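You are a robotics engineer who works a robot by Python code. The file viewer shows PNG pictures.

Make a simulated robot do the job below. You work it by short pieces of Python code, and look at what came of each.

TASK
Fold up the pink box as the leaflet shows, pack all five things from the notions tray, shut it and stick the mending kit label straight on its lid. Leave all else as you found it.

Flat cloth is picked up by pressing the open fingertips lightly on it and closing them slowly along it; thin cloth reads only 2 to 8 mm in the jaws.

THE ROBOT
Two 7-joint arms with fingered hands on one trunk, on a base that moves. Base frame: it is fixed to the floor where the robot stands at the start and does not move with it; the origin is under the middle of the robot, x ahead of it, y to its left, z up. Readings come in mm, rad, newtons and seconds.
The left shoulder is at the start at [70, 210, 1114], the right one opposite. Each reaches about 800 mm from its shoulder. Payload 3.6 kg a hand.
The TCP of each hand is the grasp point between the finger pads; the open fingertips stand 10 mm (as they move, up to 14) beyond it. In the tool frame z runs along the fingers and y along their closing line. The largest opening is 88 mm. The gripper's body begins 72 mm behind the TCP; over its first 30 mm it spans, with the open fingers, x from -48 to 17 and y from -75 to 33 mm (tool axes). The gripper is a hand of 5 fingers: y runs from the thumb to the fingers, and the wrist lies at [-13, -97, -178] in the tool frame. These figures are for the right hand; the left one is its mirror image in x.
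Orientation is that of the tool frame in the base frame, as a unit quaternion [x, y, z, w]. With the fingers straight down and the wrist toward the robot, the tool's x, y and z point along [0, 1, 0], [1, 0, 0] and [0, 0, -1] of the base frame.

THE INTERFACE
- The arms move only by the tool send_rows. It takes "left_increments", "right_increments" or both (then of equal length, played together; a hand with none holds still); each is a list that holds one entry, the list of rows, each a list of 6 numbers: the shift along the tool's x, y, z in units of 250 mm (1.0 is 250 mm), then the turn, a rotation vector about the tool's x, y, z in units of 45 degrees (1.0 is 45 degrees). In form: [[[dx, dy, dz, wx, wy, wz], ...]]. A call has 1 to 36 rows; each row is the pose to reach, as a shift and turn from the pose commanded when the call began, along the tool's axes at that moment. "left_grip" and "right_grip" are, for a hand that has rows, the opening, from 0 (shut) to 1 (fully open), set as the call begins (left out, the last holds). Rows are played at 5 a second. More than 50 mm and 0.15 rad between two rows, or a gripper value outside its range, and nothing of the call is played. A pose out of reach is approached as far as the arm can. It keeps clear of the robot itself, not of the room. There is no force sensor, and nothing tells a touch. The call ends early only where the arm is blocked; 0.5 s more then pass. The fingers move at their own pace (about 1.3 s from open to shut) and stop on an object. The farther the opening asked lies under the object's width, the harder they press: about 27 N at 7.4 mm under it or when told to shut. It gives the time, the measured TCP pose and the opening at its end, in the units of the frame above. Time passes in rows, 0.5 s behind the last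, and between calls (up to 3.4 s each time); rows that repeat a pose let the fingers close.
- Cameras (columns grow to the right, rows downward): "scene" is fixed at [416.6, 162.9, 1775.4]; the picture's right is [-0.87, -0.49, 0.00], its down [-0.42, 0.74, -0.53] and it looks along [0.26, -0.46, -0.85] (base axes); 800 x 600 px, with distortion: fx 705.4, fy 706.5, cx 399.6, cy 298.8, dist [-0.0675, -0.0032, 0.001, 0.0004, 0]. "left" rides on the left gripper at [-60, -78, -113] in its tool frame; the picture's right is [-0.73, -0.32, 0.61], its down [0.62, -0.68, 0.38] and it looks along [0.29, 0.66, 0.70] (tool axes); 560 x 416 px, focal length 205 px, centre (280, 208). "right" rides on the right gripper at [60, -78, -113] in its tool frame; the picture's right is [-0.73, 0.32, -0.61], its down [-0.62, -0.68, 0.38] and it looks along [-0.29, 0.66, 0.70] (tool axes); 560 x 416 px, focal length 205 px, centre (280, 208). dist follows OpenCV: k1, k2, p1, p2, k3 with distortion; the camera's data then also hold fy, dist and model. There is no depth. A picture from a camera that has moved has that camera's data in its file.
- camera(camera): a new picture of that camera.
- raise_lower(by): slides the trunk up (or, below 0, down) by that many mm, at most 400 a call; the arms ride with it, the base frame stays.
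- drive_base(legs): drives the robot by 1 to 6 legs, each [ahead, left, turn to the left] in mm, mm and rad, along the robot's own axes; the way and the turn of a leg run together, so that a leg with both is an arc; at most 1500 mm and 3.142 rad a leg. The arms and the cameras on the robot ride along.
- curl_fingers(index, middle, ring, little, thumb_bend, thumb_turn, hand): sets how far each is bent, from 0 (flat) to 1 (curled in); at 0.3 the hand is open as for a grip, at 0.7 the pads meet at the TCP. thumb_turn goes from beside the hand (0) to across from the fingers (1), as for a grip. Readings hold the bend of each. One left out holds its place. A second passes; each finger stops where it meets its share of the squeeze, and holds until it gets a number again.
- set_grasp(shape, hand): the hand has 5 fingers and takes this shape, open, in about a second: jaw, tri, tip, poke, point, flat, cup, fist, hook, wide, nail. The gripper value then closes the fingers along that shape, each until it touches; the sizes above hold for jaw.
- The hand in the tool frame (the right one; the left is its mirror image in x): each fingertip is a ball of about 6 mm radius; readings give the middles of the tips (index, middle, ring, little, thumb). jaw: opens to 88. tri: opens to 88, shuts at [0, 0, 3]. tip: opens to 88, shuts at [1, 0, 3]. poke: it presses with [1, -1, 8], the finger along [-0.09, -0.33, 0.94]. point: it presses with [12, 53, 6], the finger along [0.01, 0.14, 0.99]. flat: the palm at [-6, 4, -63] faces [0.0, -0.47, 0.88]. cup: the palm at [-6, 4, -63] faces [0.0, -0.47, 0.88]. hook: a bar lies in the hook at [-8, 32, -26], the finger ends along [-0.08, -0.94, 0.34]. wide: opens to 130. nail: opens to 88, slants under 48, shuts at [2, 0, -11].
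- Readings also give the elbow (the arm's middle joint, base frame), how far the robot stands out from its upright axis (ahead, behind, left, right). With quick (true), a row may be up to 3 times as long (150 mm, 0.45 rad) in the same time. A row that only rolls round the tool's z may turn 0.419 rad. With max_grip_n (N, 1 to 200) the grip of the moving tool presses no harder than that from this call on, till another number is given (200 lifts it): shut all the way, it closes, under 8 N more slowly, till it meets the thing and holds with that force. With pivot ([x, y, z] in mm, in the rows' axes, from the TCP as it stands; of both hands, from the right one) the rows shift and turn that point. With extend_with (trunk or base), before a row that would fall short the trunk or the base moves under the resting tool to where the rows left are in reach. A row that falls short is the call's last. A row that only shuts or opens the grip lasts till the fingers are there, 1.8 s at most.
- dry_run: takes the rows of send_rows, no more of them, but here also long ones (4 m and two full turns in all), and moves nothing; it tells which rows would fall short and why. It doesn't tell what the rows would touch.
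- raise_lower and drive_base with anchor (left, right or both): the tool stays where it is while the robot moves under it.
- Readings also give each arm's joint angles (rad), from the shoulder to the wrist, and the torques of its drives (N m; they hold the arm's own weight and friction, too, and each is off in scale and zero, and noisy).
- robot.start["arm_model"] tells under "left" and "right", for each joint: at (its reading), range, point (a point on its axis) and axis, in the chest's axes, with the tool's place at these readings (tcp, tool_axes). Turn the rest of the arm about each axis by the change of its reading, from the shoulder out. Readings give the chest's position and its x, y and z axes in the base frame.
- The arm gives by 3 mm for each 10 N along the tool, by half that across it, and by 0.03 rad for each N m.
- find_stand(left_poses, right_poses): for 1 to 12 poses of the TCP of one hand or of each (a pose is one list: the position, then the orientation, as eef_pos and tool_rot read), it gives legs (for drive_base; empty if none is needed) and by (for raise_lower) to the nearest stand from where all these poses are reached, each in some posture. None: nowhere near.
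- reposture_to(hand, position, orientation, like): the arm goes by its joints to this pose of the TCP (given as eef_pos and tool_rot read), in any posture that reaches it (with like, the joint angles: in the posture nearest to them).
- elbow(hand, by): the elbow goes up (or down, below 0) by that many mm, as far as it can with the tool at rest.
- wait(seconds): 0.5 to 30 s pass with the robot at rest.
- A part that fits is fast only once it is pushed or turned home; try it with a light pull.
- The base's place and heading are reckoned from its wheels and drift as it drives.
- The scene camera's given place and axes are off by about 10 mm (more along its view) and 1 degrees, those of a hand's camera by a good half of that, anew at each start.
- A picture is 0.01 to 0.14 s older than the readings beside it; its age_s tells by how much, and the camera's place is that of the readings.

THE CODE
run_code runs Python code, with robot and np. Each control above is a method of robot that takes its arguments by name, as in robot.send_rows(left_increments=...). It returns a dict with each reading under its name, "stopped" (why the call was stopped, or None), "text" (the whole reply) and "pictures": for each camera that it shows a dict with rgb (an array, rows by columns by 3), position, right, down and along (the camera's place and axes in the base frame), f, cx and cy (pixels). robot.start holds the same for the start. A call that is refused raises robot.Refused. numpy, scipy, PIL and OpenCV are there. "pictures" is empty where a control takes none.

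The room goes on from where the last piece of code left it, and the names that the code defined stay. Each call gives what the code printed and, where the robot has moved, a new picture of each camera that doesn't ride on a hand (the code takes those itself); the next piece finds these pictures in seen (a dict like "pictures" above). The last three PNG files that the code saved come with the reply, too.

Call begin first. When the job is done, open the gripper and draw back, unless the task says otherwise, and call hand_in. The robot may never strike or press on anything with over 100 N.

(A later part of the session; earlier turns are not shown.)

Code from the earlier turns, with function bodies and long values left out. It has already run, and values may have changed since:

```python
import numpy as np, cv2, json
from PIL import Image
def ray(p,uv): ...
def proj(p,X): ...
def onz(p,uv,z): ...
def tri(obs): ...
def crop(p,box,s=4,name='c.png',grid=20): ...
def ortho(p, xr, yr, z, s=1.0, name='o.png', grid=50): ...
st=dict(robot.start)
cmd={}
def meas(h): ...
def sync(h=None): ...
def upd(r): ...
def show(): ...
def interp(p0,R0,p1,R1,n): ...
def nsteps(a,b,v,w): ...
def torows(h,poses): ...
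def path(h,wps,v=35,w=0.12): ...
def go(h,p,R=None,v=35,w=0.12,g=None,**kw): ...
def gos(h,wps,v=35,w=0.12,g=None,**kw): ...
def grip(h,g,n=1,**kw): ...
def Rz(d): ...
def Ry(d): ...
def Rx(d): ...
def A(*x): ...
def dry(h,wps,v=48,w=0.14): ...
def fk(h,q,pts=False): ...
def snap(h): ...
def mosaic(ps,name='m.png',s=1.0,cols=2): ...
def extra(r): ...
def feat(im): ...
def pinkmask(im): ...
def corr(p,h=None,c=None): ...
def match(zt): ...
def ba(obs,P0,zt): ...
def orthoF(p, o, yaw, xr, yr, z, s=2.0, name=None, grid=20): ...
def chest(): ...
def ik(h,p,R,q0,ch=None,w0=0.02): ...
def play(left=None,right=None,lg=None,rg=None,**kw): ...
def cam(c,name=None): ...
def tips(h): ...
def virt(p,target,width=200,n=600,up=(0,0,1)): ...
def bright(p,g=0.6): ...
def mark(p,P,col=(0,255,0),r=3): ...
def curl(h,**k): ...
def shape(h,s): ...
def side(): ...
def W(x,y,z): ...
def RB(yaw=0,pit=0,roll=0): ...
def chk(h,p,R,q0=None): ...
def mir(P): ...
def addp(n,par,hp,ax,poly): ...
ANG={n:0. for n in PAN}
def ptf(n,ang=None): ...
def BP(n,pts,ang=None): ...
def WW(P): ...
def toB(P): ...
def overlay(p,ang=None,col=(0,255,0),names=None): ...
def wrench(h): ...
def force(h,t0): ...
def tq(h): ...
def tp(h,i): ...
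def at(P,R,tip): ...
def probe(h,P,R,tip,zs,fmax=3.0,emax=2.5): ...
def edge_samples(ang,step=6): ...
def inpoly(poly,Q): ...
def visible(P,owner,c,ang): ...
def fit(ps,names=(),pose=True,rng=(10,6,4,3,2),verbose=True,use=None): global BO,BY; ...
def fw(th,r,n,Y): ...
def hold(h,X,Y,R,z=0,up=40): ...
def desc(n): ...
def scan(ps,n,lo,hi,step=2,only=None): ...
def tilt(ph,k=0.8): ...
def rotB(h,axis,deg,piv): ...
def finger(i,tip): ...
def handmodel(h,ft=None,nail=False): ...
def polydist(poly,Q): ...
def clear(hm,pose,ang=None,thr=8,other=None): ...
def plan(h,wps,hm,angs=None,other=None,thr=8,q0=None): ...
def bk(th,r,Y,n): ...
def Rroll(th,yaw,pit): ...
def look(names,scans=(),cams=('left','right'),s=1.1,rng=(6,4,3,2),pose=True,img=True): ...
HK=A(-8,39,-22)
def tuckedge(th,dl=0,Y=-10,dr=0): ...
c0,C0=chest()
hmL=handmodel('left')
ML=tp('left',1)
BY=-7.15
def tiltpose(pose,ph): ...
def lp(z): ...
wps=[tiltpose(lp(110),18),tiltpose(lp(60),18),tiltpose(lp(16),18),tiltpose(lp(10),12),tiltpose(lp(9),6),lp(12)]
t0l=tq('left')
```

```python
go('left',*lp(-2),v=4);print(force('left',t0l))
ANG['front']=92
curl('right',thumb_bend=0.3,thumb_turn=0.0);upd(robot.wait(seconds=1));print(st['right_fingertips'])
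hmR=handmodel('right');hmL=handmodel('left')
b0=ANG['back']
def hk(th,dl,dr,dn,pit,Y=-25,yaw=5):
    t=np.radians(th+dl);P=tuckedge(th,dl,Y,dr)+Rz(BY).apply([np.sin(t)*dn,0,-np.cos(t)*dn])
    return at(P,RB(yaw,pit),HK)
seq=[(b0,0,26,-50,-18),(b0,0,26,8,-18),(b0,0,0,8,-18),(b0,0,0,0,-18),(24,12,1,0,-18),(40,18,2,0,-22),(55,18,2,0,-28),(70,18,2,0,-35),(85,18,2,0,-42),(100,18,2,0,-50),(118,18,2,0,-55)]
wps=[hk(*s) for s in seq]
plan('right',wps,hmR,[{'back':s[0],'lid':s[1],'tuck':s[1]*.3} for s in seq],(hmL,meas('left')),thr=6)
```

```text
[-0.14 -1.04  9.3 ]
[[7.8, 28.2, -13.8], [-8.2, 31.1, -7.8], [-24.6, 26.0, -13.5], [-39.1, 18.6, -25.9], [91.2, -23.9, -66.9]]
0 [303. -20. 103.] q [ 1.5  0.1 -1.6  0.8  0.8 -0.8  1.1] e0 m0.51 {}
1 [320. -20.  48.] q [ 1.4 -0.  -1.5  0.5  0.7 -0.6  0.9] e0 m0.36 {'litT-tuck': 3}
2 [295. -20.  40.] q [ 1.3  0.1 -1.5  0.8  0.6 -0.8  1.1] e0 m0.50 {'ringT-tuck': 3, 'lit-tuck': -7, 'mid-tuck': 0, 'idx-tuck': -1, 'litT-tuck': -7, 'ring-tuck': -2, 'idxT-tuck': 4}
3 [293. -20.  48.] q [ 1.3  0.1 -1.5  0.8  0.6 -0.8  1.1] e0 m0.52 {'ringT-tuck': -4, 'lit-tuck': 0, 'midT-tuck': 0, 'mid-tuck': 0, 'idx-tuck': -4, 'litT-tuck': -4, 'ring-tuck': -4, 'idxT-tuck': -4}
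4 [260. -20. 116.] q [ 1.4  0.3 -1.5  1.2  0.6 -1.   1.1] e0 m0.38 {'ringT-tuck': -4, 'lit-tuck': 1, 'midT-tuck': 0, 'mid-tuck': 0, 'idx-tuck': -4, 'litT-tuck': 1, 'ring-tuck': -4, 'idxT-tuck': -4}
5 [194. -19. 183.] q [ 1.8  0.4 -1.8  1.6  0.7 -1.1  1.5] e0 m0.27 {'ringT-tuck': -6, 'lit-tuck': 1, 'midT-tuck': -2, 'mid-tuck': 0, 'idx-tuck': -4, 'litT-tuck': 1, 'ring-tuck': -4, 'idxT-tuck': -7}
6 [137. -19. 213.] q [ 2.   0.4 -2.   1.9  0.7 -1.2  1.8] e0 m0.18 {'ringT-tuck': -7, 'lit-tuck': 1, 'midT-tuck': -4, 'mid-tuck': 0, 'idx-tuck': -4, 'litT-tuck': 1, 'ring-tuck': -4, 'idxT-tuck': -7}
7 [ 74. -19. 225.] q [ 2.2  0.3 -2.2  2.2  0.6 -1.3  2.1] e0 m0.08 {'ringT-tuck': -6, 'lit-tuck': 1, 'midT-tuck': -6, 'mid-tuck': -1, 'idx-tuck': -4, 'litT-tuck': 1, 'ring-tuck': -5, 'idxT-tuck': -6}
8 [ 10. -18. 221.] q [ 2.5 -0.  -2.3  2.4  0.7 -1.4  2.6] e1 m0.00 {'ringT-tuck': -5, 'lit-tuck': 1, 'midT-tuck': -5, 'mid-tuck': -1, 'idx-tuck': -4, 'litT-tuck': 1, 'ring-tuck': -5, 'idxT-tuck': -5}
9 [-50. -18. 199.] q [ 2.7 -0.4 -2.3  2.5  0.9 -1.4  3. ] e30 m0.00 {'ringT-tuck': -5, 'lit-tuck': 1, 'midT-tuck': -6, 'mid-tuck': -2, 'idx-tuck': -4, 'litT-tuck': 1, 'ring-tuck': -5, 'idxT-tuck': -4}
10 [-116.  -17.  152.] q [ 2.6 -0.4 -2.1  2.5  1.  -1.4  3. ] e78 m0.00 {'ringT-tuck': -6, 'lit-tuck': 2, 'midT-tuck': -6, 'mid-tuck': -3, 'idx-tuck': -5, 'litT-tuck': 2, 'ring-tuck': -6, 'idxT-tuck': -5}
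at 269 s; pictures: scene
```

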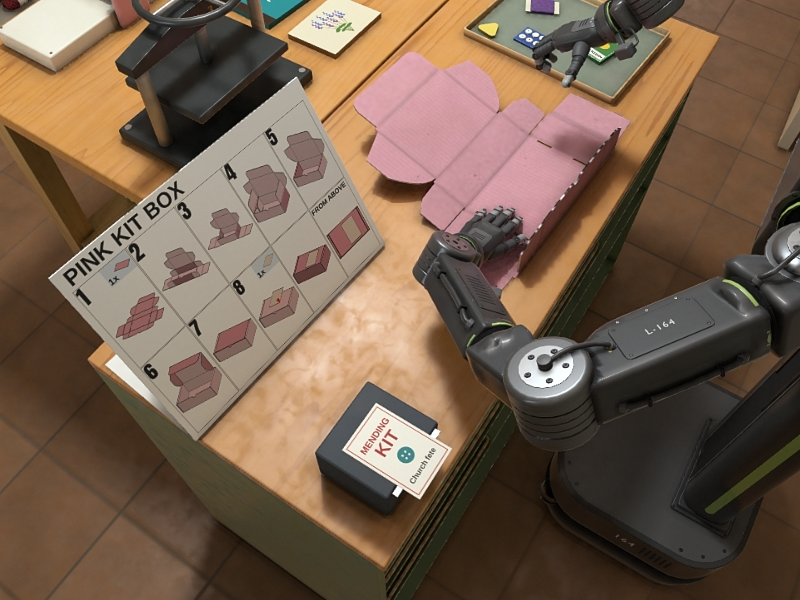

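```python
curl('right',little=0.0);upd(robot.wait(seconds=1));print(st['right_fingertips'])
hmR=handmodel('right');IT=tp('right',0)
def hk2(th,dl,pit,yaw,Y=-5,dr=-14,dn=7):
    t=np.radians(th+dl*1.3);P=tuckedge(th,dl,Y,dr)+Rz(BY).apply([np.sin(t)*dn,0,-np.cos(t)*dn])
    return at(P,RB(yaw,pit),IT)
seq=[(b0,0,26,-50,-15),(b0,0,26,7,-15),(b0,0,3,7,-15)]
wps=[hk(*s,yaw=0) for s in seq]
seq2=[(b0,3,-15,0),(24,12,-15,0),(40,18,-18,3),(55,18,-20,8),(70,18,-20,15),(85,18,-18,25),(100,18,-12,35),(118,18,-8,42)]
wps2=[hk2(*s) for s in seq2]
plan('right',wps+wps2,hmR,[{'back':s[0],'lid':s[1],'tuck':s[1]*.3} for s in seq+seq2],(hmL,meas('left')),thr=6)
gos('right',[(W(200,-60,190),RB(5,-10)),wps[0]],v=30);gos('right',wps[1:],v=8);show()
ps=look(['back'],cams=('right','scene'),pose=False,img=False)
b=ps[0];mosaic([overlay(b),overlay(bright(virt(b,tuckedge(b0,0,-15),130,416)))],s=1.4)
```

```text
[[7.8, 28.2, -13.8], [-8.2, 31.1, -7.8], [-24.6, 26.0, -13.5], [-41.9, 40.2, -22.6], [91.5, -24.1, -67.9]]
0 [302. -17. 105.] q [ 1.5  0.  -1.7  0.7  0.8 -0.9  1.1] e0 m0.44 {}
1 [319. -17.  50.] q [ 1.4 -0.2 -1.6  0.3  0.9 -0.7  0.9] e2 m0.22 {}
2 [297. -17.  44.] q [ 1.4  0.  -1.6  0.7  0.7 -0.8  1.1] e0 m0.42 {'ringT-tuck': 2, 'lit-tuck': 6, 'mid-tuck': 3, 'idx-tuck': 4, 'litT-tuck': 1, 'ring-tuck': 0, 'idxT-tuck': 5}
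3 [286. -13.  59.] q [ 1.4  0.1 -1.5  0.8  0.6 -0.9  1.1] e0 m0.47 {'ringT-tuck': -5, 'midT-tuck': -1, 'mid-tuck': -1, 'idx-tuck': -4, 'litT-tuck': -7, 'ring-tuck': -5, 'idxT-tuck': -4}
4 [260. -13. 114.] q [ 1.5  0.2 -1.5  1.1  0.7 -1.1  1.2] e0 m0.33 {'ringT-tuck': -1, 'lit-tuck': 5, 'midT-tuck': 4, 'mid-tuck': 1, 'idx-tuck': 1, 'litT-tuck': -3, 'ring-tuck': -1, 'idxT-tuck': 0}
5 [200. -14. 179.] q [ 1.8  0.3 -1.8  1.5  0.8 -1.1  1.4] e0 m0.27 {'litT-tuck': 5, 'ringT-tuck': 0, 'ring-tuck': 4, 'idxT-tuck': 0}
6 [145. -16. 211.] q [ 1.9  0.4 -1.9  1.8  0.9 -1.2  1.5] e0 m0.26 {'ringT-tuck': 3, 'idxT-tuck': 0}
7 [ 83. -18. 228.] q [ 2.   0.5 -1.9  2.   0.9 -1.1  1.6] e0 m0.27 {'idxT-tuck': 0}
8 [ 19. -22. 228.] q [ 2.1  0.6 -1.8  2.2  0.9 -1.1  1.5] e0 m0.28 {'idxT-tuck': 0}
9 [-42. -26. 214.] q [ 2.1  0.7 -1.8  2.4  1.1 -1.   1.4] e0 m0.13 {'idxT-tuck': 0}
10 [-108.  -28.  175.] q [ 2.   0.7 -1.8  2.5  1.  -1.1  1.4] e20 m0.00 {'idxT-tuck': 0, 'midT-tuck': 4}
left [ 628.6 -502.8  828.9] err [-0.56 -0.8   5.51] rot [-1.61 -0.14  0.32] w 0.1 q [ 1.26  0.99 -1.71  1.66  2.35 -0.79 -1.47]
right [ 914.5 -708.6  904.7] err [1.03 0.73 0.04] rot [-0.04 -0.13  0.06] w 97.3 q [ 1.48  0.01 -1.86  0.69  0.87 -0.76  1.2 ]
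fit BO [ 621.07 -654.98] BY -7.24 {'back': 17.6} n [15, 294] med 0.49
at 278 s; pictures: scene, m.png
```

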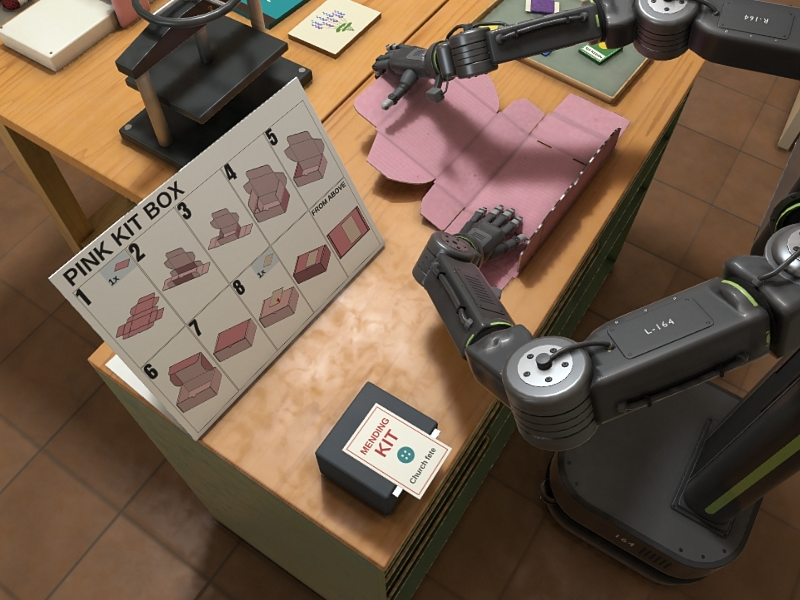

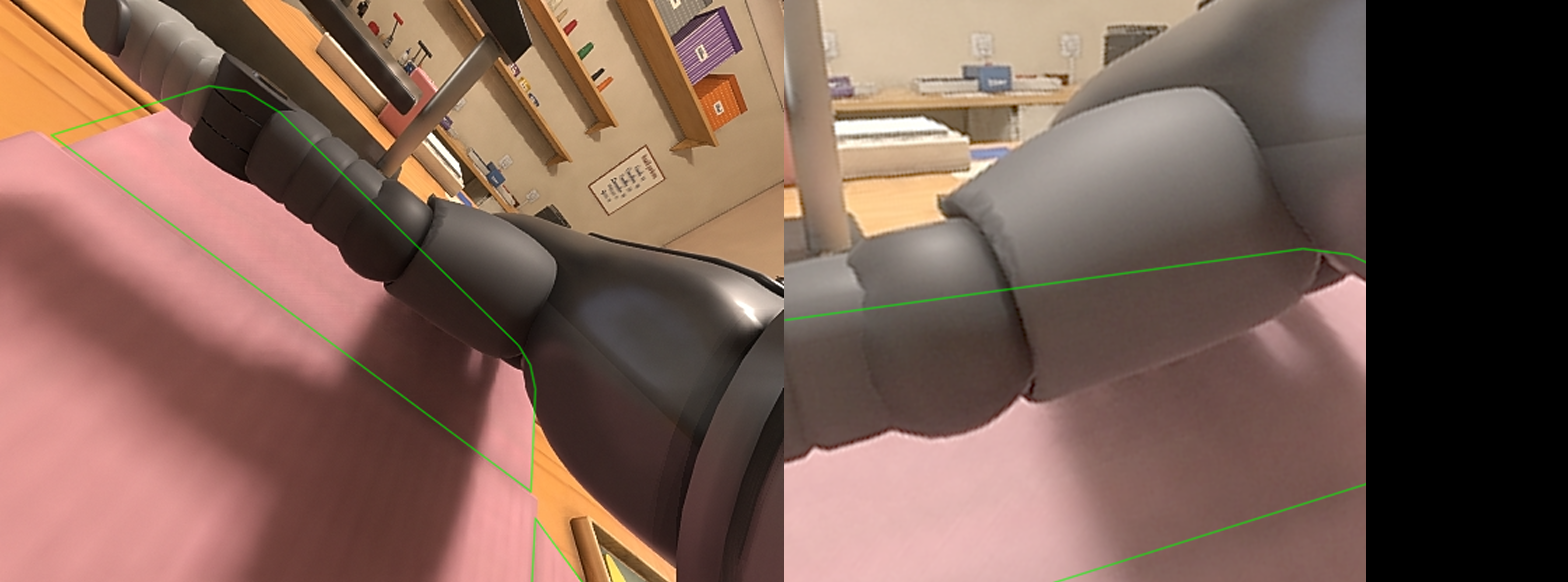

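```python
gos('right',wps2[:4],v=10,w=0.05);show()
ANG.update(back=55,lid=15,tuck=5)
ps=look(['back','lid','tuck'],cams=('left','right','scene'),pose=False,rng=(14,10,6,4,3,2))
Image.fromarray(overlay(ps[2])['rgb'][0:330,300:700]).resize((800,660)).save('s.png')
```

```text
left [ 628.5 -502.9  828.8] err [-0.66 -0.9   5.41] rot [-1.61 -0.14  0.32] w 0.1 q [ 1.26  0.99 -1.72  1.65  2.35 -0.79 -1.47]
right [ 762.4 -689.  1071.3] err [-0.35 -0.11 -0.35] rot [-0.42  0.29 -0.25] w 97.7 q [ 1.86  0.43 -1.76  1.78  0.82 -1.23  1.47]
fit BO [ 621.05 -654.98] BY -7.24 {'back': 62.5, 'lid': 9.0, 'tuck': 4.4} n [94, 3, 322] med 0.50
at 284 s; pictures: scene, m.png, s.png
```

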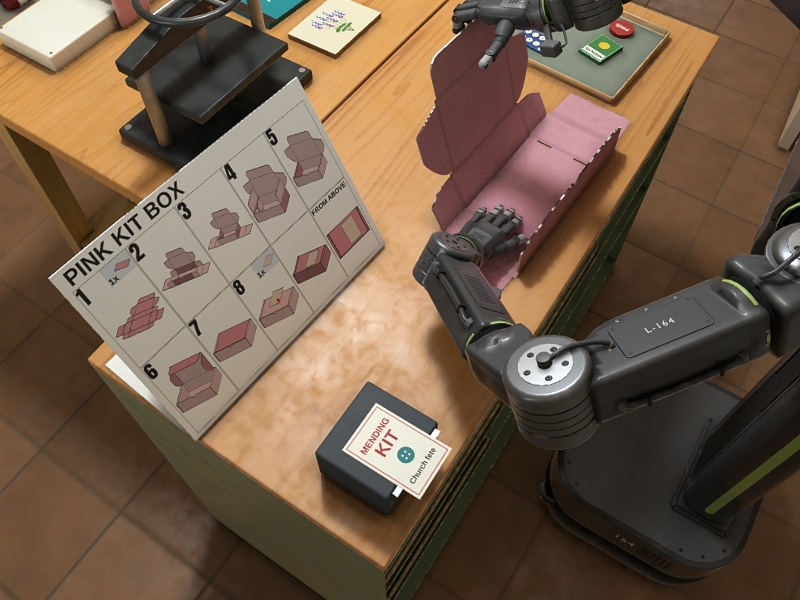

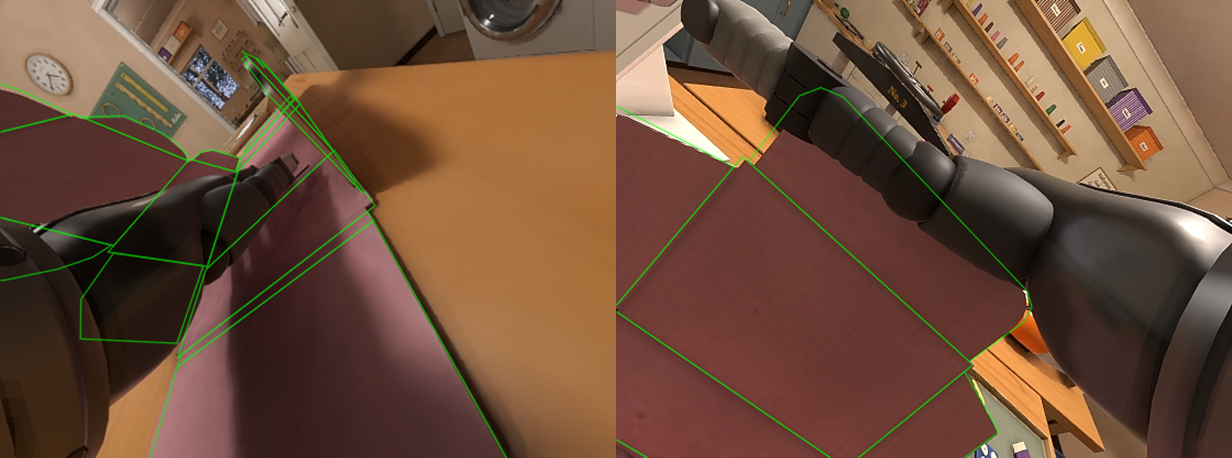

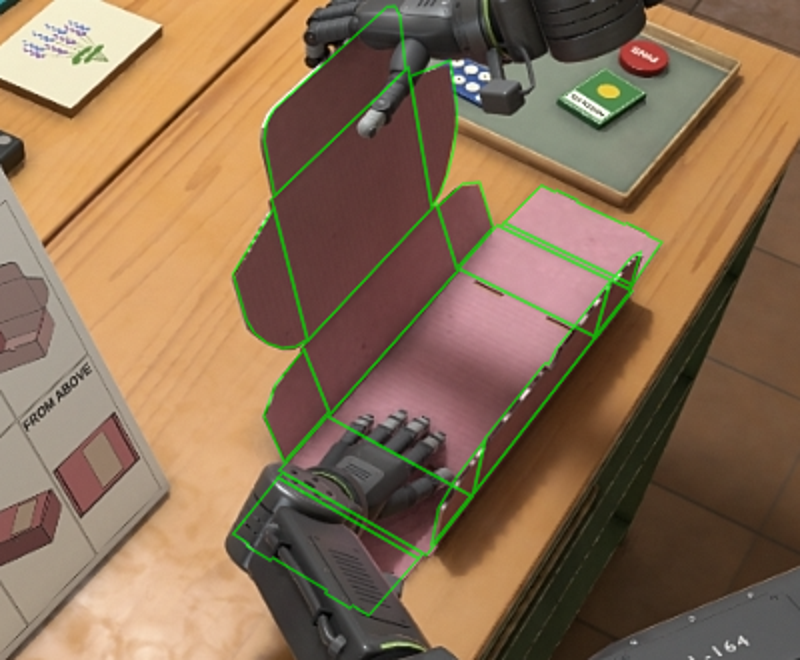

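```python
seq3=[(75,11,-18,14),(88,11,-12,22),(100,11,-4,30),(108,11,2,34),(115,11,6,36)]
wps3=[hk2(*s) for s in seq3]
plan('right',wps3,hmR,[{'back':s[0],'lid':s[1],'tuck':s[1]*.3} for s in seq3],(hmL,meas('left')),thr=6)
gos('right',wps3,v=12,w=0.05);show()
ANG.update(back=115,lid=11,tuck=4)
ps=look(['back','lid','tuck'],cams=('left','right','scene'),pose=False,rng=(14,10,6,4,3,2),img=False)
def sview(p,box=(380,0,720,330),k=2.0): 
    im=overlay(p)['rgb'][box[1]:box[3],box[0]:box[2]];return cv2.resize(im,None,fx=k,fy=k,interpolation=cv2.INTER_CUBIC)
mosaic([overlay(ps[0]),sview(ps[2],k=1.4)])
```

```text
0 [ 84. -18. 230.] q [ 2.1  0.5 -1.9  2.   1.  -1.1  1.5] e0 m0.26 {'ringT-tuck': 6, 'idxT-tuck': 0}
1 [ 27. -21. 234.] q [ 2.1  0.6 -1.8  2.1  1.1 -1.1  1.4] e0 m0.31 {'idxT-tuck': 0}
2 [-24. -25. 227.] q [ 2.2  0.6 -1.8  2.2  1.3 -1.1  1.3] e0 m0.30 {'idxT-tuck': 0}
3 [-57. -27. 217.] q [ 2.2  0.6 -1.8  2.2  1.5 -1.1  1.2] e0 m0.27 {'idxT-tuck': 0}
4 [-84. -29. 205.] q [ 2.2  0.6 -1.8  2.3  1.5 -1.1  1.2] e0 m0.22 {'idxT-tuck': 0, 'midT-tuck': 5}
left [ 628.7 -502.7  828.7] err [-0.46 -0.7   5.31] rot [-1.61 -0.14  0.32] w 0.1 q [ 1.25  0.99 -1.72  1.65  2.35 -0.79 -1.48]
right [ 534.3 -672.8 1066. ] err [-0.08  0.04  0.3 ] rot [ 0.06 -0.13 -0.06] w 97.6 q [ 2.05  0.6  -1.68  2.29  1.48 -1.21  1.2 ]
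fit BO [ 621.03 -654.98] BY -7.22 {'back': 112.6, 'lid': 15.6, 'tuck': -0.1} n [50, 114, 284] med 0.50
at 289 s; pictures: scene, m.png
```

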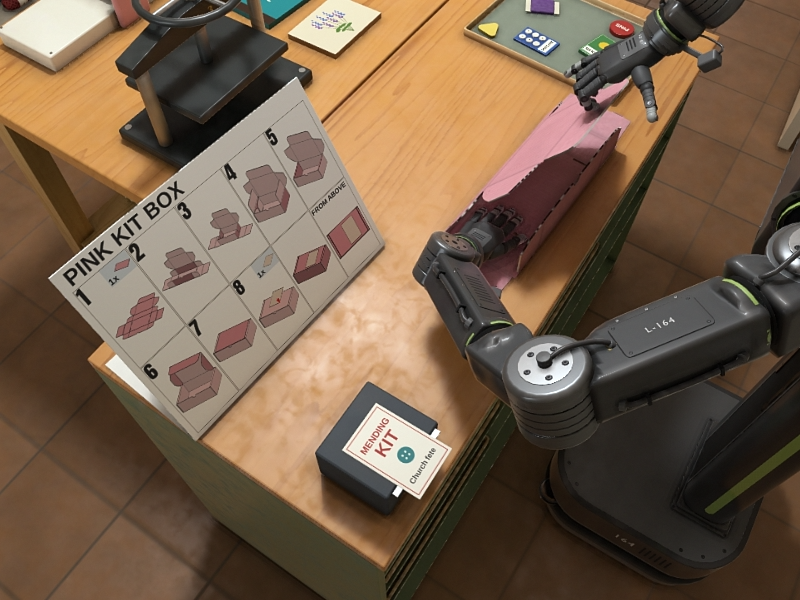

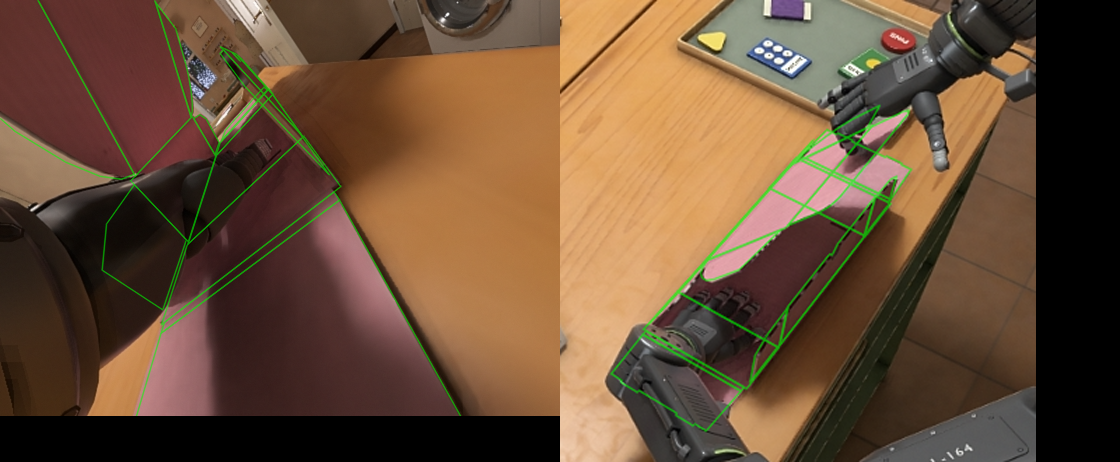

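```python
gos('right',[hk2(115.5,16,6,36)],v=5)
ps=look(['back','lid','tuck'],cams=('left','right','scene'),pose=False,img=False)
gos('right',[hk2(108,11,4,34),hk2(98,6,4,30),hk2(88,2,4,25),hk2(82,0,4,22)],v=12)
p=cmd['right'][0];gos('right',[(p+A(0,0,45),None),(W(-40,-170,300),RB(25,15)),(W(-60,-200,200),RB(25,5))],v=25)
ANG.update(back=86,lid=2,tuck=0)
ps=look(['back','lid','tuck','front'],[('back',70,100)],cams=('left','right','scene'),rng=(10,6,4,3,2),img=False)
mosaic([overlay(ps[0]),overlay(ps[1]),sview(ps[2],k=1.26)],cols=3)
```

```text
fit BO [ 621.03 -654.97] BY -7.23 {'back': 118.4, 'lid': 13.9, 'tuck': -19.0} n [68, 118, 237] med 0.50
Traceback (most recent call last):
  File "code46", line 7, in <module>
    ps=look(['back','lid','tuck','front'],[('back',70,100)],cams=('left','right','scene'),rng=(10,6,4,3,2),img=False)
  File "code38", line 5, in look
    for n,lo,hi in scans: scan(ps,n,lo,hi,only=[n] if n in('front','back','sideL','sideR') else None)
                          ~~~~^^^^^^^^^^^^^^^^^^^^^^^^^^^^^^^^^^^^^^^^^^^^^^^^^^^^^^^^^^^^^^^^^^^^^^^
  File "code30", line 19, in scan
    Pw=WW(P);uv=proj(p,Pw);tn=proj(p,WW(P2))-uv;tn/=np.linalg.norm(tn,axis=1)[:,None]+1e-9
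  File "code17", line 33, in WW
    return Rz(BY).apply(np.array(P,float))+A(BO[0],BO[1],ZTAB)
           ~~~~~~~~~~~~^^^^^^^^^^^^^^^^^^^
ValueError: Expected input of shape (3,) or (P, 3), got (0,).
at 298 s; pictures: scene
```

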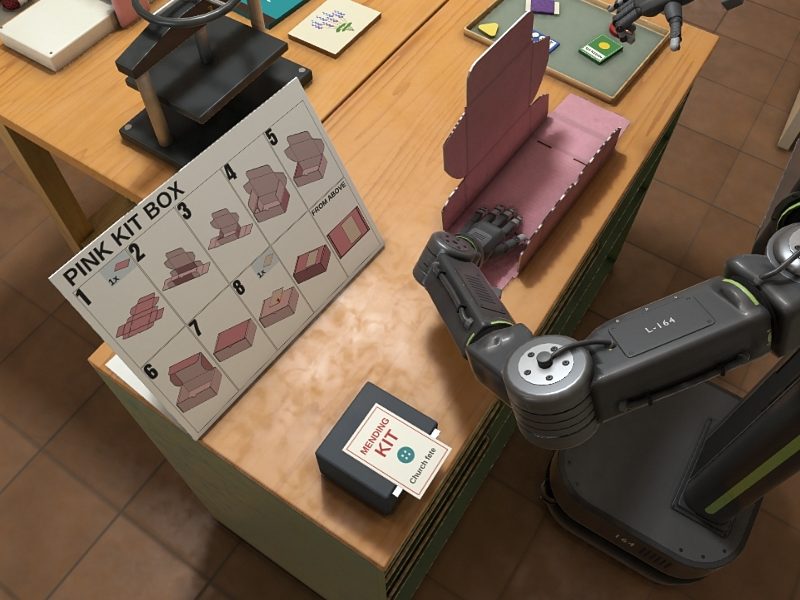

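```python
def look(names,scans=(),cams=('left','right','scene'),s=1.0,rng=(6,4,3,2),pose=True,img=True):
    ps=[cam(c) for c in cams]
    for n,lo,hi in scans: scan(ps,n,lo,hi)
    fit(ps,names,rng=rng,pose=pose)
    if img: mosaic([overlay(p) if p['h']!='scene' else sview(p,k=1.26) for p in ps],s=s,cols=3)
    return ps
shape('right','jaw')
ps=look(['back','lid','tuck','front'],[('back',70,100)],rng=(10,6,4,3,2))
```

```text
scan back 82.0 score 27.4 median 11.1
fit BO [ 620.98 -654.97] BY -7.24 {'back': 84.6, 'lid': -1.3, 'tuck': 3.4, 'front': 89.0} n [75, 117, 287] med 0.48
at 299 s; pictures: scene, m.png
```

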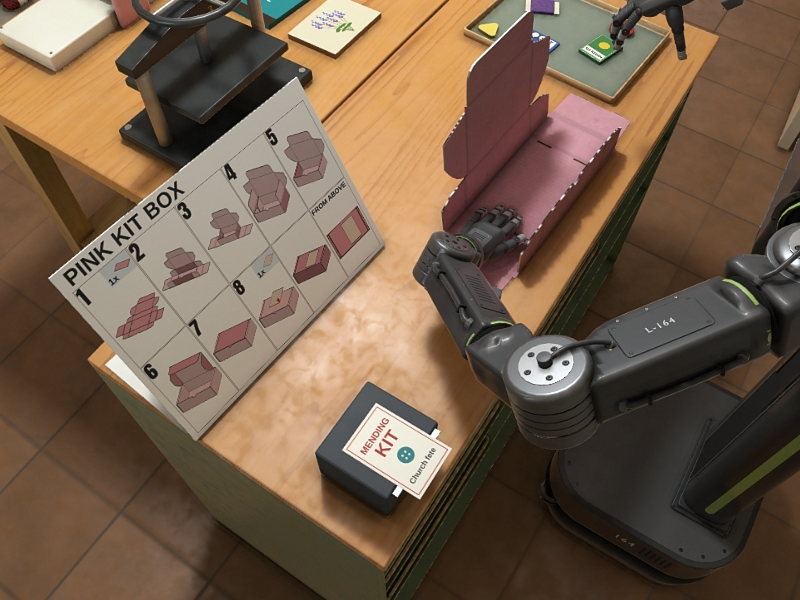

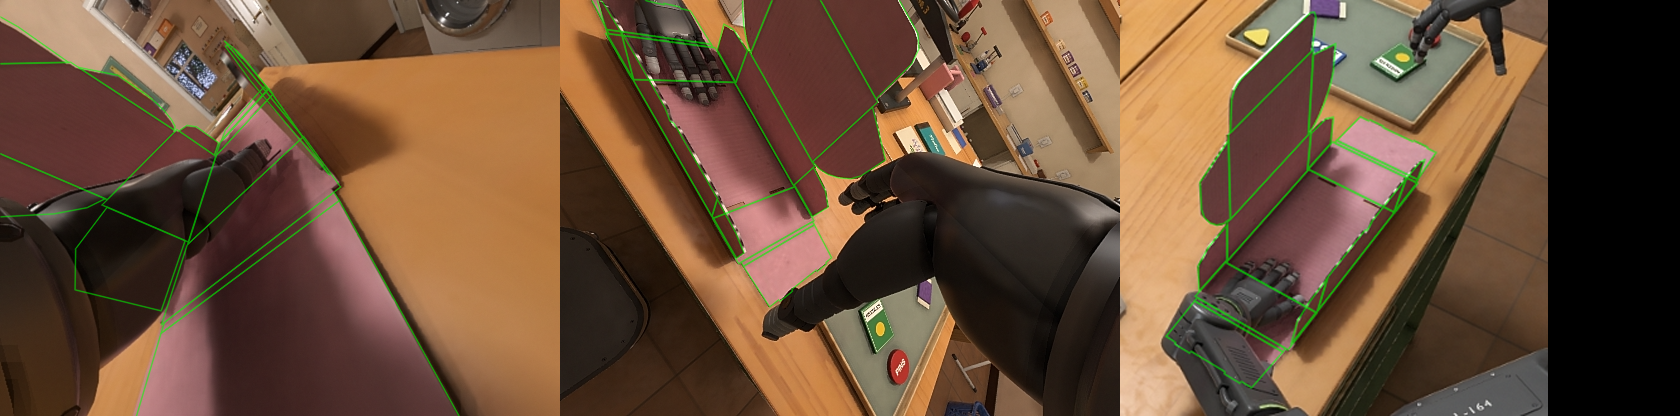

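```python
ANG.update(front=91,lid=0,tuck=1,back=84)
gos('left',[lp(25),at(W(0,130,45),RB(-88,-13),ML),(W(-5,200,120),RB(-85,0))],v=20)
shape('left','jaw');grip('left',1.0,8)
hmL=handmodel('left')
print(clear(hmL,(W(-5,45,11),RB(-82,-0.5)),thr=15))
gos('left',[(W(-5,45,110),RB(-82,-0.5))],v=25)
hold('left',-5,45,RB(-82,-0.5),z=3,up=60)
shape('right','point');upd(robot.wait(seconds=1.5));print(st['right_fingertips'],st['right_bend'])
curl('right',index=0.0);upd(robot.wait(seconds=1));print(st['right_fingertips'],st['right_bend'])
hmR=handmodel('right');IT=tp('right',0)
def earpt(n,a,r,zz,off):
    g=1 if n[-1]=='L' else -1;sx=-1 if n[1]=='f' else 1
    return WW(BP(n,[(sx*(69.3+zz),g*(105+r),-off)],{**ANG,n:a})[0])
def earpath(n,seq,tip,r=48,zz=32):
    g=1 if n[-1]=='L' else -1
    return [at(earpt(n,a,r,zz,off),RB(-g*yaw,pit),tip) for a,off,yaw,pit in seq],[{n:s[0]} for s in seq]
seqF=[(0,16,80,8),(15,7,80,8),(40,7,80,8),(65,7,80,8),(90,7,80,8),(115,7,80,8)]
w,an=earpath('efR',seqF,IT);plan('right',w,hmR,an,(hmL,meas('left')))
seqB=[(0,16,80,8),(15,7,80,8),(40,7,78,8),(65,7,75,8),(90,7,70,8),(115,7,65,8)]
ANG['efR']=86
w,an=earpath('ebR',seqB,IT);plan('right',w,hmR,an,(hmL,meas('left')))
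ANG['efR']=0
```

```text
{'ringT-base': 3, 'midT-base': -1, 'thT-base': -1, 'mid-base': 13, 'idxT-base': 1, 'thT-sideL': 7, 'thT-table': 2, 'ringT-table': 5, 'idxT-table': 4, 'midT-table': 2}
[[12.0, 53.2, -0.1], [-7.4, -5.5, -47.8], [-20.2, -8.9, -52.8], [-31.3, -8.1, -55.0], [15.0, 26.2, -22.5]] [0.29, 1.0, 1.0, 1.0, 0.98, 0.87]
[[8.5, 68.6, -8.6], [-7.4, -5.5, -47.8], [-20.2, -8.9, -52.8], [-31.3, -8.1, -55.0], [15.0, 26.2, -22.5]] [0.12, 1.0, 1.0, 1.0, 0.98, 0.87]
0 [ -88. -223.   35.] q [ 1.5  1.3 -1.7  2.3  1.6 -0.9 -0.5] e0 m0.24 {}
1 [ -67. -223.   34.] q [ 1.4  1.3 -1.6  2.2  1.6 -1.  -0.5] e0 m0.32 {'idx-efR': 0, 'idxT-efR': 0}
2 [ -47. -216.   34.] q [ 1.4  1.2 -1.6  2.1  1.7 -1.  -0.5] e0 m0.39 {'idx-efR': 0, 'idxT-efR': 0}
3 [ -32. -201.   34.] q [ 1.4  1.2 -1.6  2.1  1.6 -1.  -0.5] e0 m0.42 {'idx-efR': -1, 'idxT-efR': -1}
4 [ -24. -182.   34.] q [ 1.4  1.1 -1.6  2.   1.6 -1.  -0.4] e0 m0.42 {'idx-efR': -1, 'idxT-efR': -1}
5 [ -26. -161.   34.] q [ 1.4  1.  -1.6  2.1  1.6 -1.  -0.4] e0 m0.43 {'idx-efR': -1, 'idxT-efR': -1}
0 [  85. -223.   33.] q [ 1.5  0.9 -1.7  1.5  1.9 -1.  -0.9] e0 m0.37 {'idx-ebR': 5, 'idxT-ebR': 7}
1 [  63. -223.   35.] q [ 1.5  1.  -1.6  1.6  1.9 -1.  -0.8] e0 m0.37 {'idx-ebR': -3, 'idxT-ebR': -2}
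2 [  41. -216.   37.] q [ 1.5  1.  -1.6  1.8  1.8 -1.  -0.7] e0 m0.40 {'idx-ebR': -2, 'idxT-ebR': -2}
3 [  23. -201.   39.] q [ 1.4  1.  -1.6  1.9  1.7 -1.  -0.5] e0 m0.43 {'idx-ebR': -1, 'idxT-ebR': -1}
4 [   9. -180.   39.] q [ 1.4  1.  -1.6  2.   1.6 -1.  -0.3] e0 m0.46 {'idx-ebR': -1, 'idxT-ebR': -1}
5 [   5. -157.   39.] q [ 1.4  1.  -1.6  2.   1.5 -1.  -0.1] e0 m0.46 {'idx-ebR': 0, 'idxT-ebR': 0}
at 316 s; pictures: scene
```

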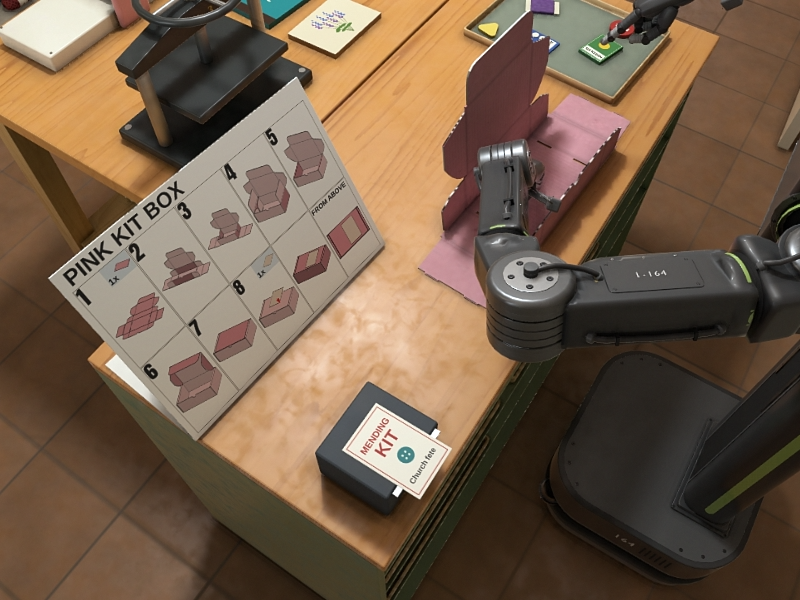

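```python
upd(robot.wait(seconds=0.5));IT=tp('right',0);print(IT);hmR=handmodel('right')
ps=look(['back','front'],img=False)
w,an=earpath('efR',seqF,IT)
gos('right',[(w[0][0]+A(0,-10,90),w[0][1]),w[0]],v=30)
gos('right',w[1:],v=7);ANG['efR']=112
ps=look(['front','efR'],[('efR',90,130)],img=True)
w2,an=earpath('efR',[(100,7,80,8),(80,9,80,8),(70,16,80,8)],IT)
gos('right',w2+[(w2[-1][0]+A(0,-40,50),w2[-1][1])],v=12)
ps=look(['front','efR'],[('efR',60,110)],img=False)
mosaic([overlay(p) if p['h']!='scene' else sview(p,k=1.26) for p in ps],'m2.png',cols=3)
```

```text
[ 8.5 68.6 -8.6]
fit BO [ 620.55 -654.56] BY -7.17 {'back': 83.8, 'front': 90.5} n [85, 122, 266] med 0.46
scan efR 130.0 score 7.8 median 3.8
fit BO [ 620.28 -653.84] BY -7.11 {'front': 88.8, 'efR': 126.9} n [113, 145, 271] med 0.49
scan efR 82.0 score 7.4 median 6.3
fit BO [ 621.26 -653.12] BY -7.16 {'front': 83.9, 'efR': 84.0} n [122, 185, 355] med 0.48
at 332 s; pictures: scene, m.png, m2.png
```

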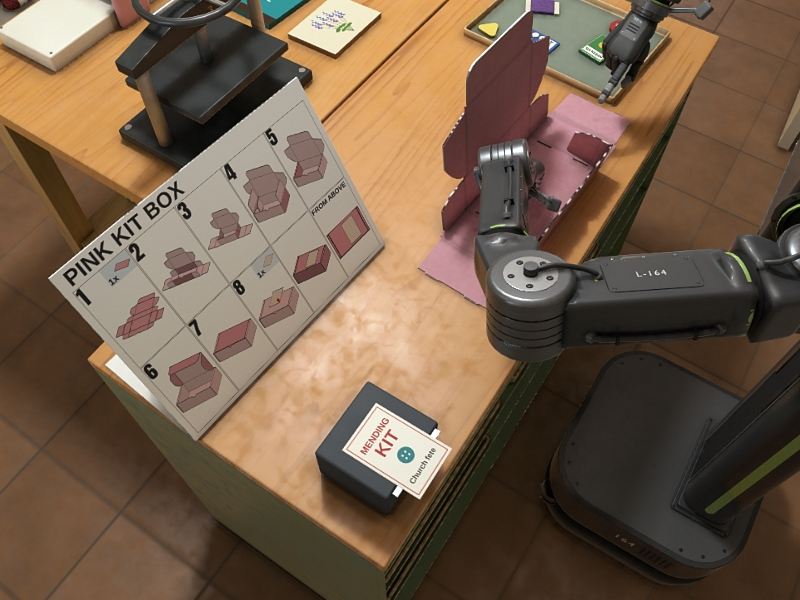

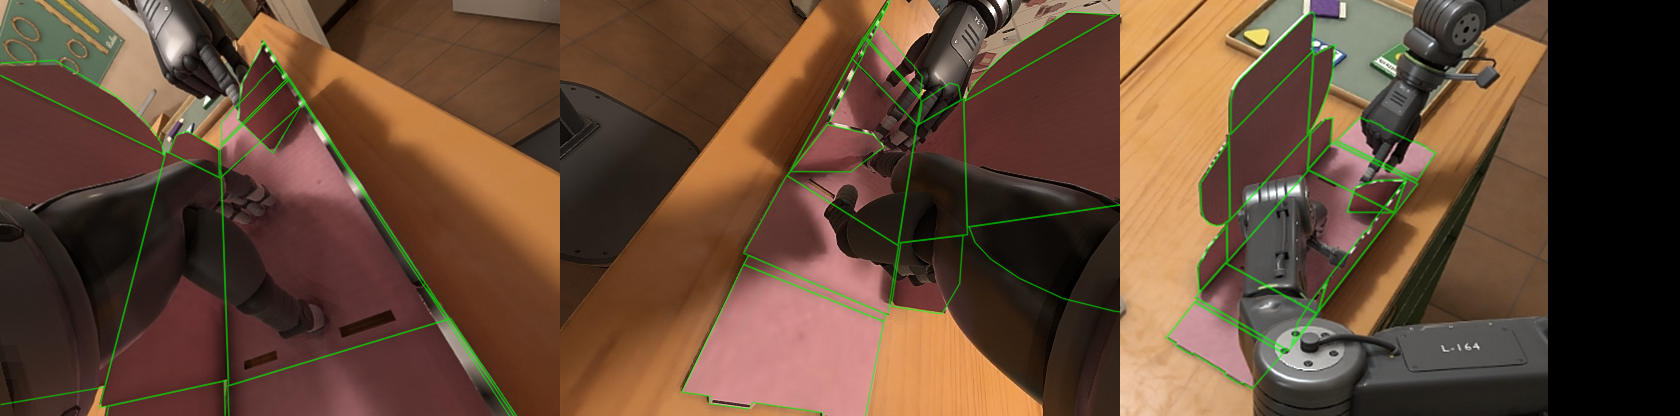

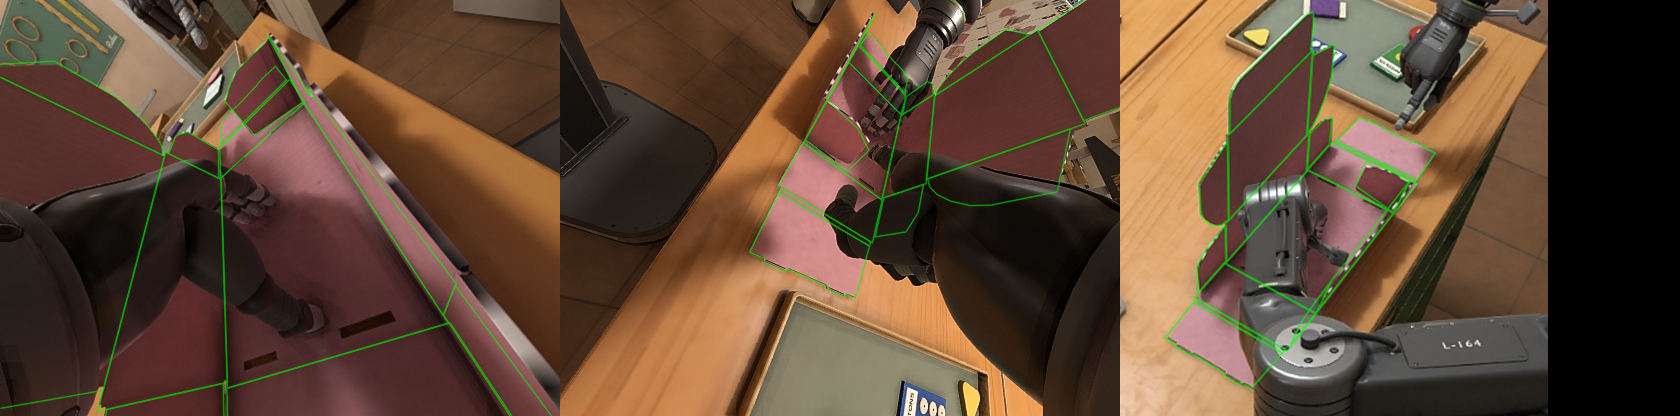

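```python
ps=[cam('left'),cam('right'),cam('scene')]
scan(ps,'front',65,95,1);fit(ps,['front','efR','efL'],rng=(6,4,3,2))
mosaic([overlay(bright(ps[0],.7)),overlay(bright(virt(ps[1],W(-30,-90,30),220,416),.7))],s=1.7)
```

```text
scan front 81.0 score 21.9 median 13.9
fit BO [ 621.14 -653.99] BY -7.13 {'front': 80.6, 'efR': 91.1, 'efL': 0.3} n [126, 181, 355] med 0.49
at 334 s; pictures: m.png
```

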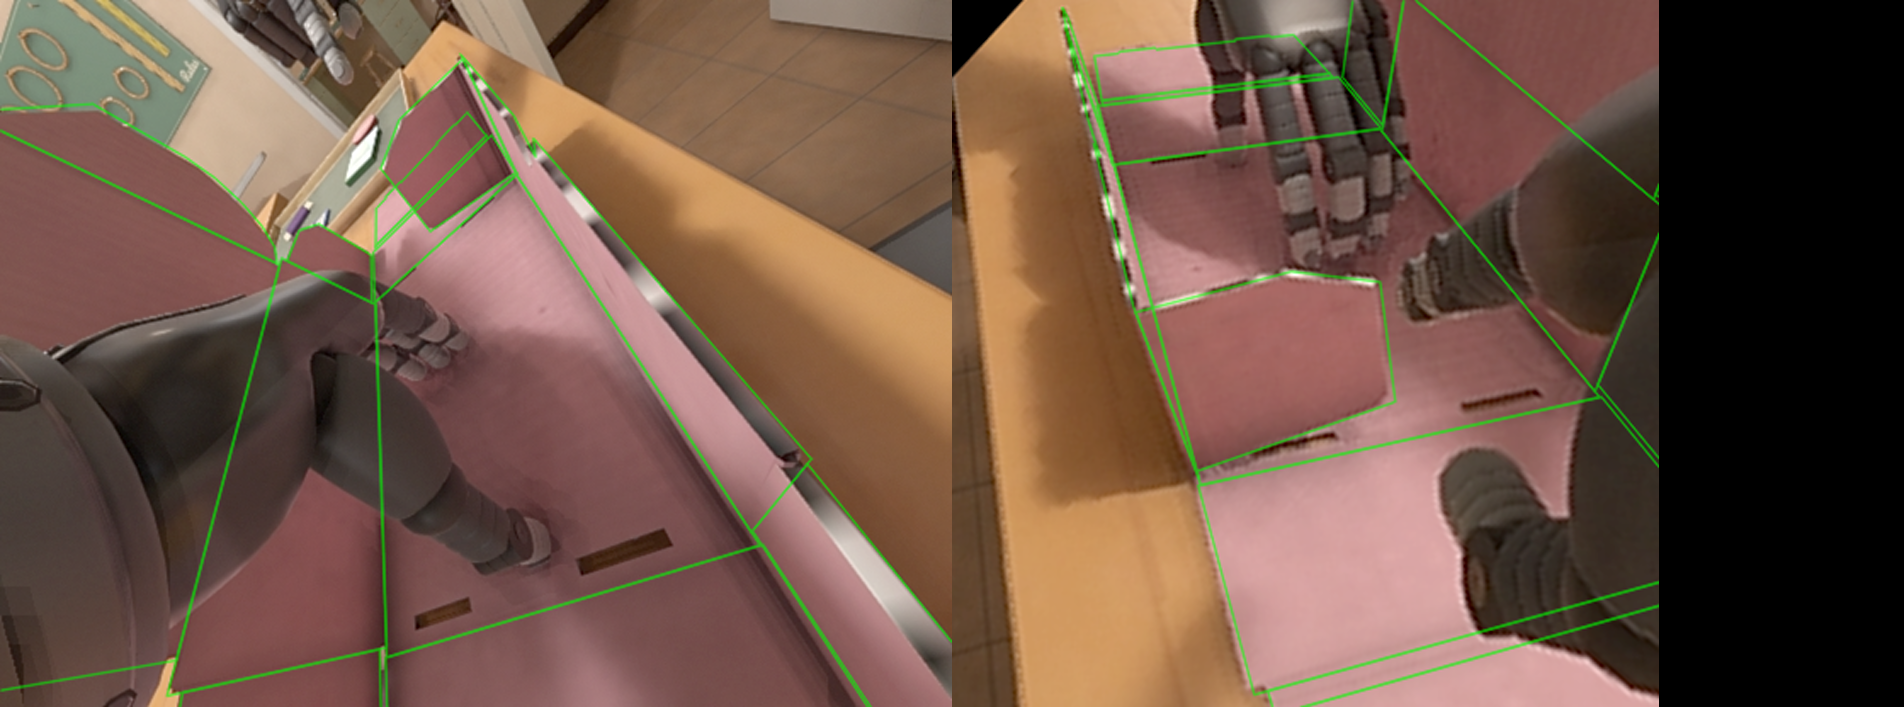

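```python
upd(robot.wait(seconds=0.5));print(st['right_fingertips'],st['right_bend'])
ps=[cam('left'),cam('right'),cam('scene')];T=tips('right');print(toB(T))
mosaic([mark(bright(virt(p,T[0],120,450),.7),T) for p in ps],cols=3)
```

```text
[[10.3, 84.5, -23.9], [-7.4, -5.5, -47.8], [-20.2, -8.9, -52.8], [-31.3, -8.1, -55.0], [15.0, 26.2, -22.5]] [0.0, 1.0, 1.0, 1.0, 0.98, 0.87]
[[ -25.52 -157.36   96.11]
 [ -22.72 -244.92  132.3 ]
 [ -10.56 -249.73  137.74]
 [   0.56 -250.54  139.81]
 [ -40.02 -213.64  102.83]]
at 337 s; pictures: scene, m.png
```

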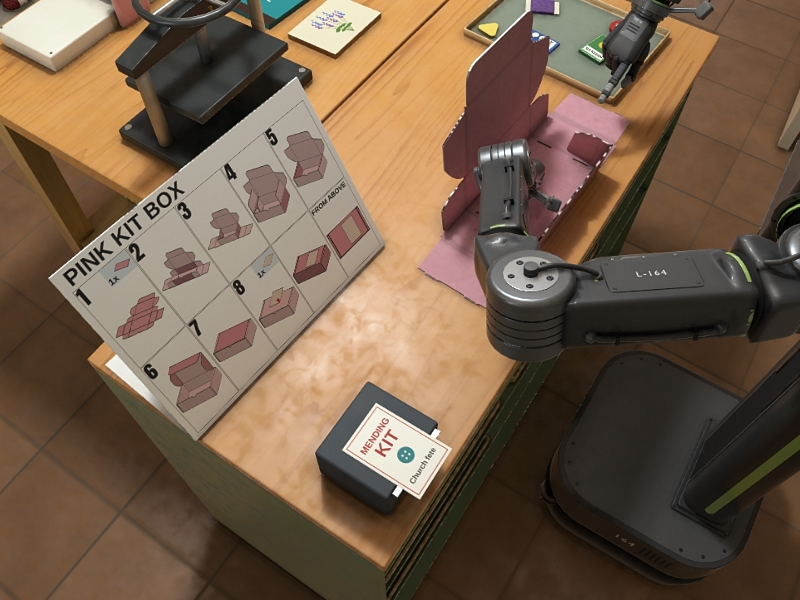

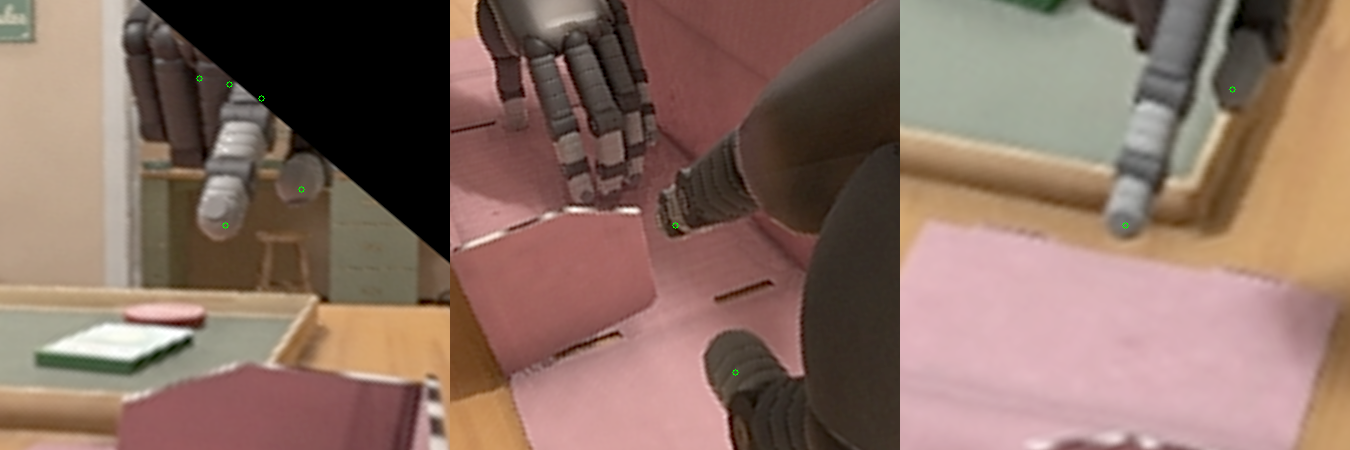

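```python
def settle(h,n=5,maxit=5):
    for i in range(maxit):
        f0=np.array(st[h+'_fingertips']);play(**{h:[cmd[h]]*n})
        if np.abs(np.array(st[h+'_fingertips'])-f0).max()<1.5: break
    return np.array(st[h+'_fingertips'])
IT=tp('right',0);hmR=handmodel('right')
Rp=RB(50,15)
w=[at(fw(t,55,o,-75),Rp,IT) for t,o in [(80,20),(80,7),(88,7),(95,7)]]
plan('right',w,hmR,[{'front':t} for t in (80,80,88,93)],(hmL,meas('left')))
gos('right',[(cmd['right'][0]+A(-40,0,10),None),(w[0][0]+A(0,0,50),Rp),w[0]],v=25)
gos('right',w[1:],v=4);upd(robot.wait(seconds=4))
ANG['front']=93;ps=look(['front','efR'],img=False)
gos('right',[w[1],w[0]],v=5)
ps=look(['front','efR'],[('front',75,95)],img=True)
```

```text
0 [-147. -149.   50.] q [ 1.6  1.  -1.9  2.5  1.1 -1.1  0.8] e32 m0.00 {}
1 [-134. -149.   53.] q [ 1.6  1.  -1.8  2.5  1.1 -1.1  0.8] e13 m0.00 {'idx-front': -2, 'idxT-front': -2}
2 [-127. -149.   55.] q [ 1.6  1.  -1.8  2.5  1.2 -1.1  0.7] e2 m0.00 {'idx-front': 0, 'idxT-front': 0}
3 [-120. -149.   55.] q [ 1.6  1.  -1.8  2.5  1.2 -1.1  0.7] e0 m0.02 {'idx-front': -1, 'idxT-front': -2}
NOTE [] {'right hand out of reach, approached as far as the arm can': 'row 7 (row 7: joint 4 at its end (1 is at the shoulder); short by 21.0 mm and 0.087 rad)'}
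STOPPED None [('right', array([ 478. , -820.3,  958.9]), array([ 456.7 , -783.47,  911.48]))]
Traceback (most recent call last):
  File "code52", line 11, in <module>
    gos('right',[(cmd['right'][0]+A(-40,0,10),None),(w[0][0]+A(0,0,50),Rp),w[0]],v=25)
    ~~~^^^^^^^^^^^^^^^^^^^^^^^^^^^^^^^^^^^^^^^^^^^^^^^^^^^^^^^^^^^^^^^^^^^^^^^^^^^^^^^
  File "code5", line 58, in gos
    return play(**a,**kw)
  File "code14", line 23, in play
    raise RuntimeError('move stopped/short')
RuntimeError: move stopped/short
at 341 s; pictures: scene
```

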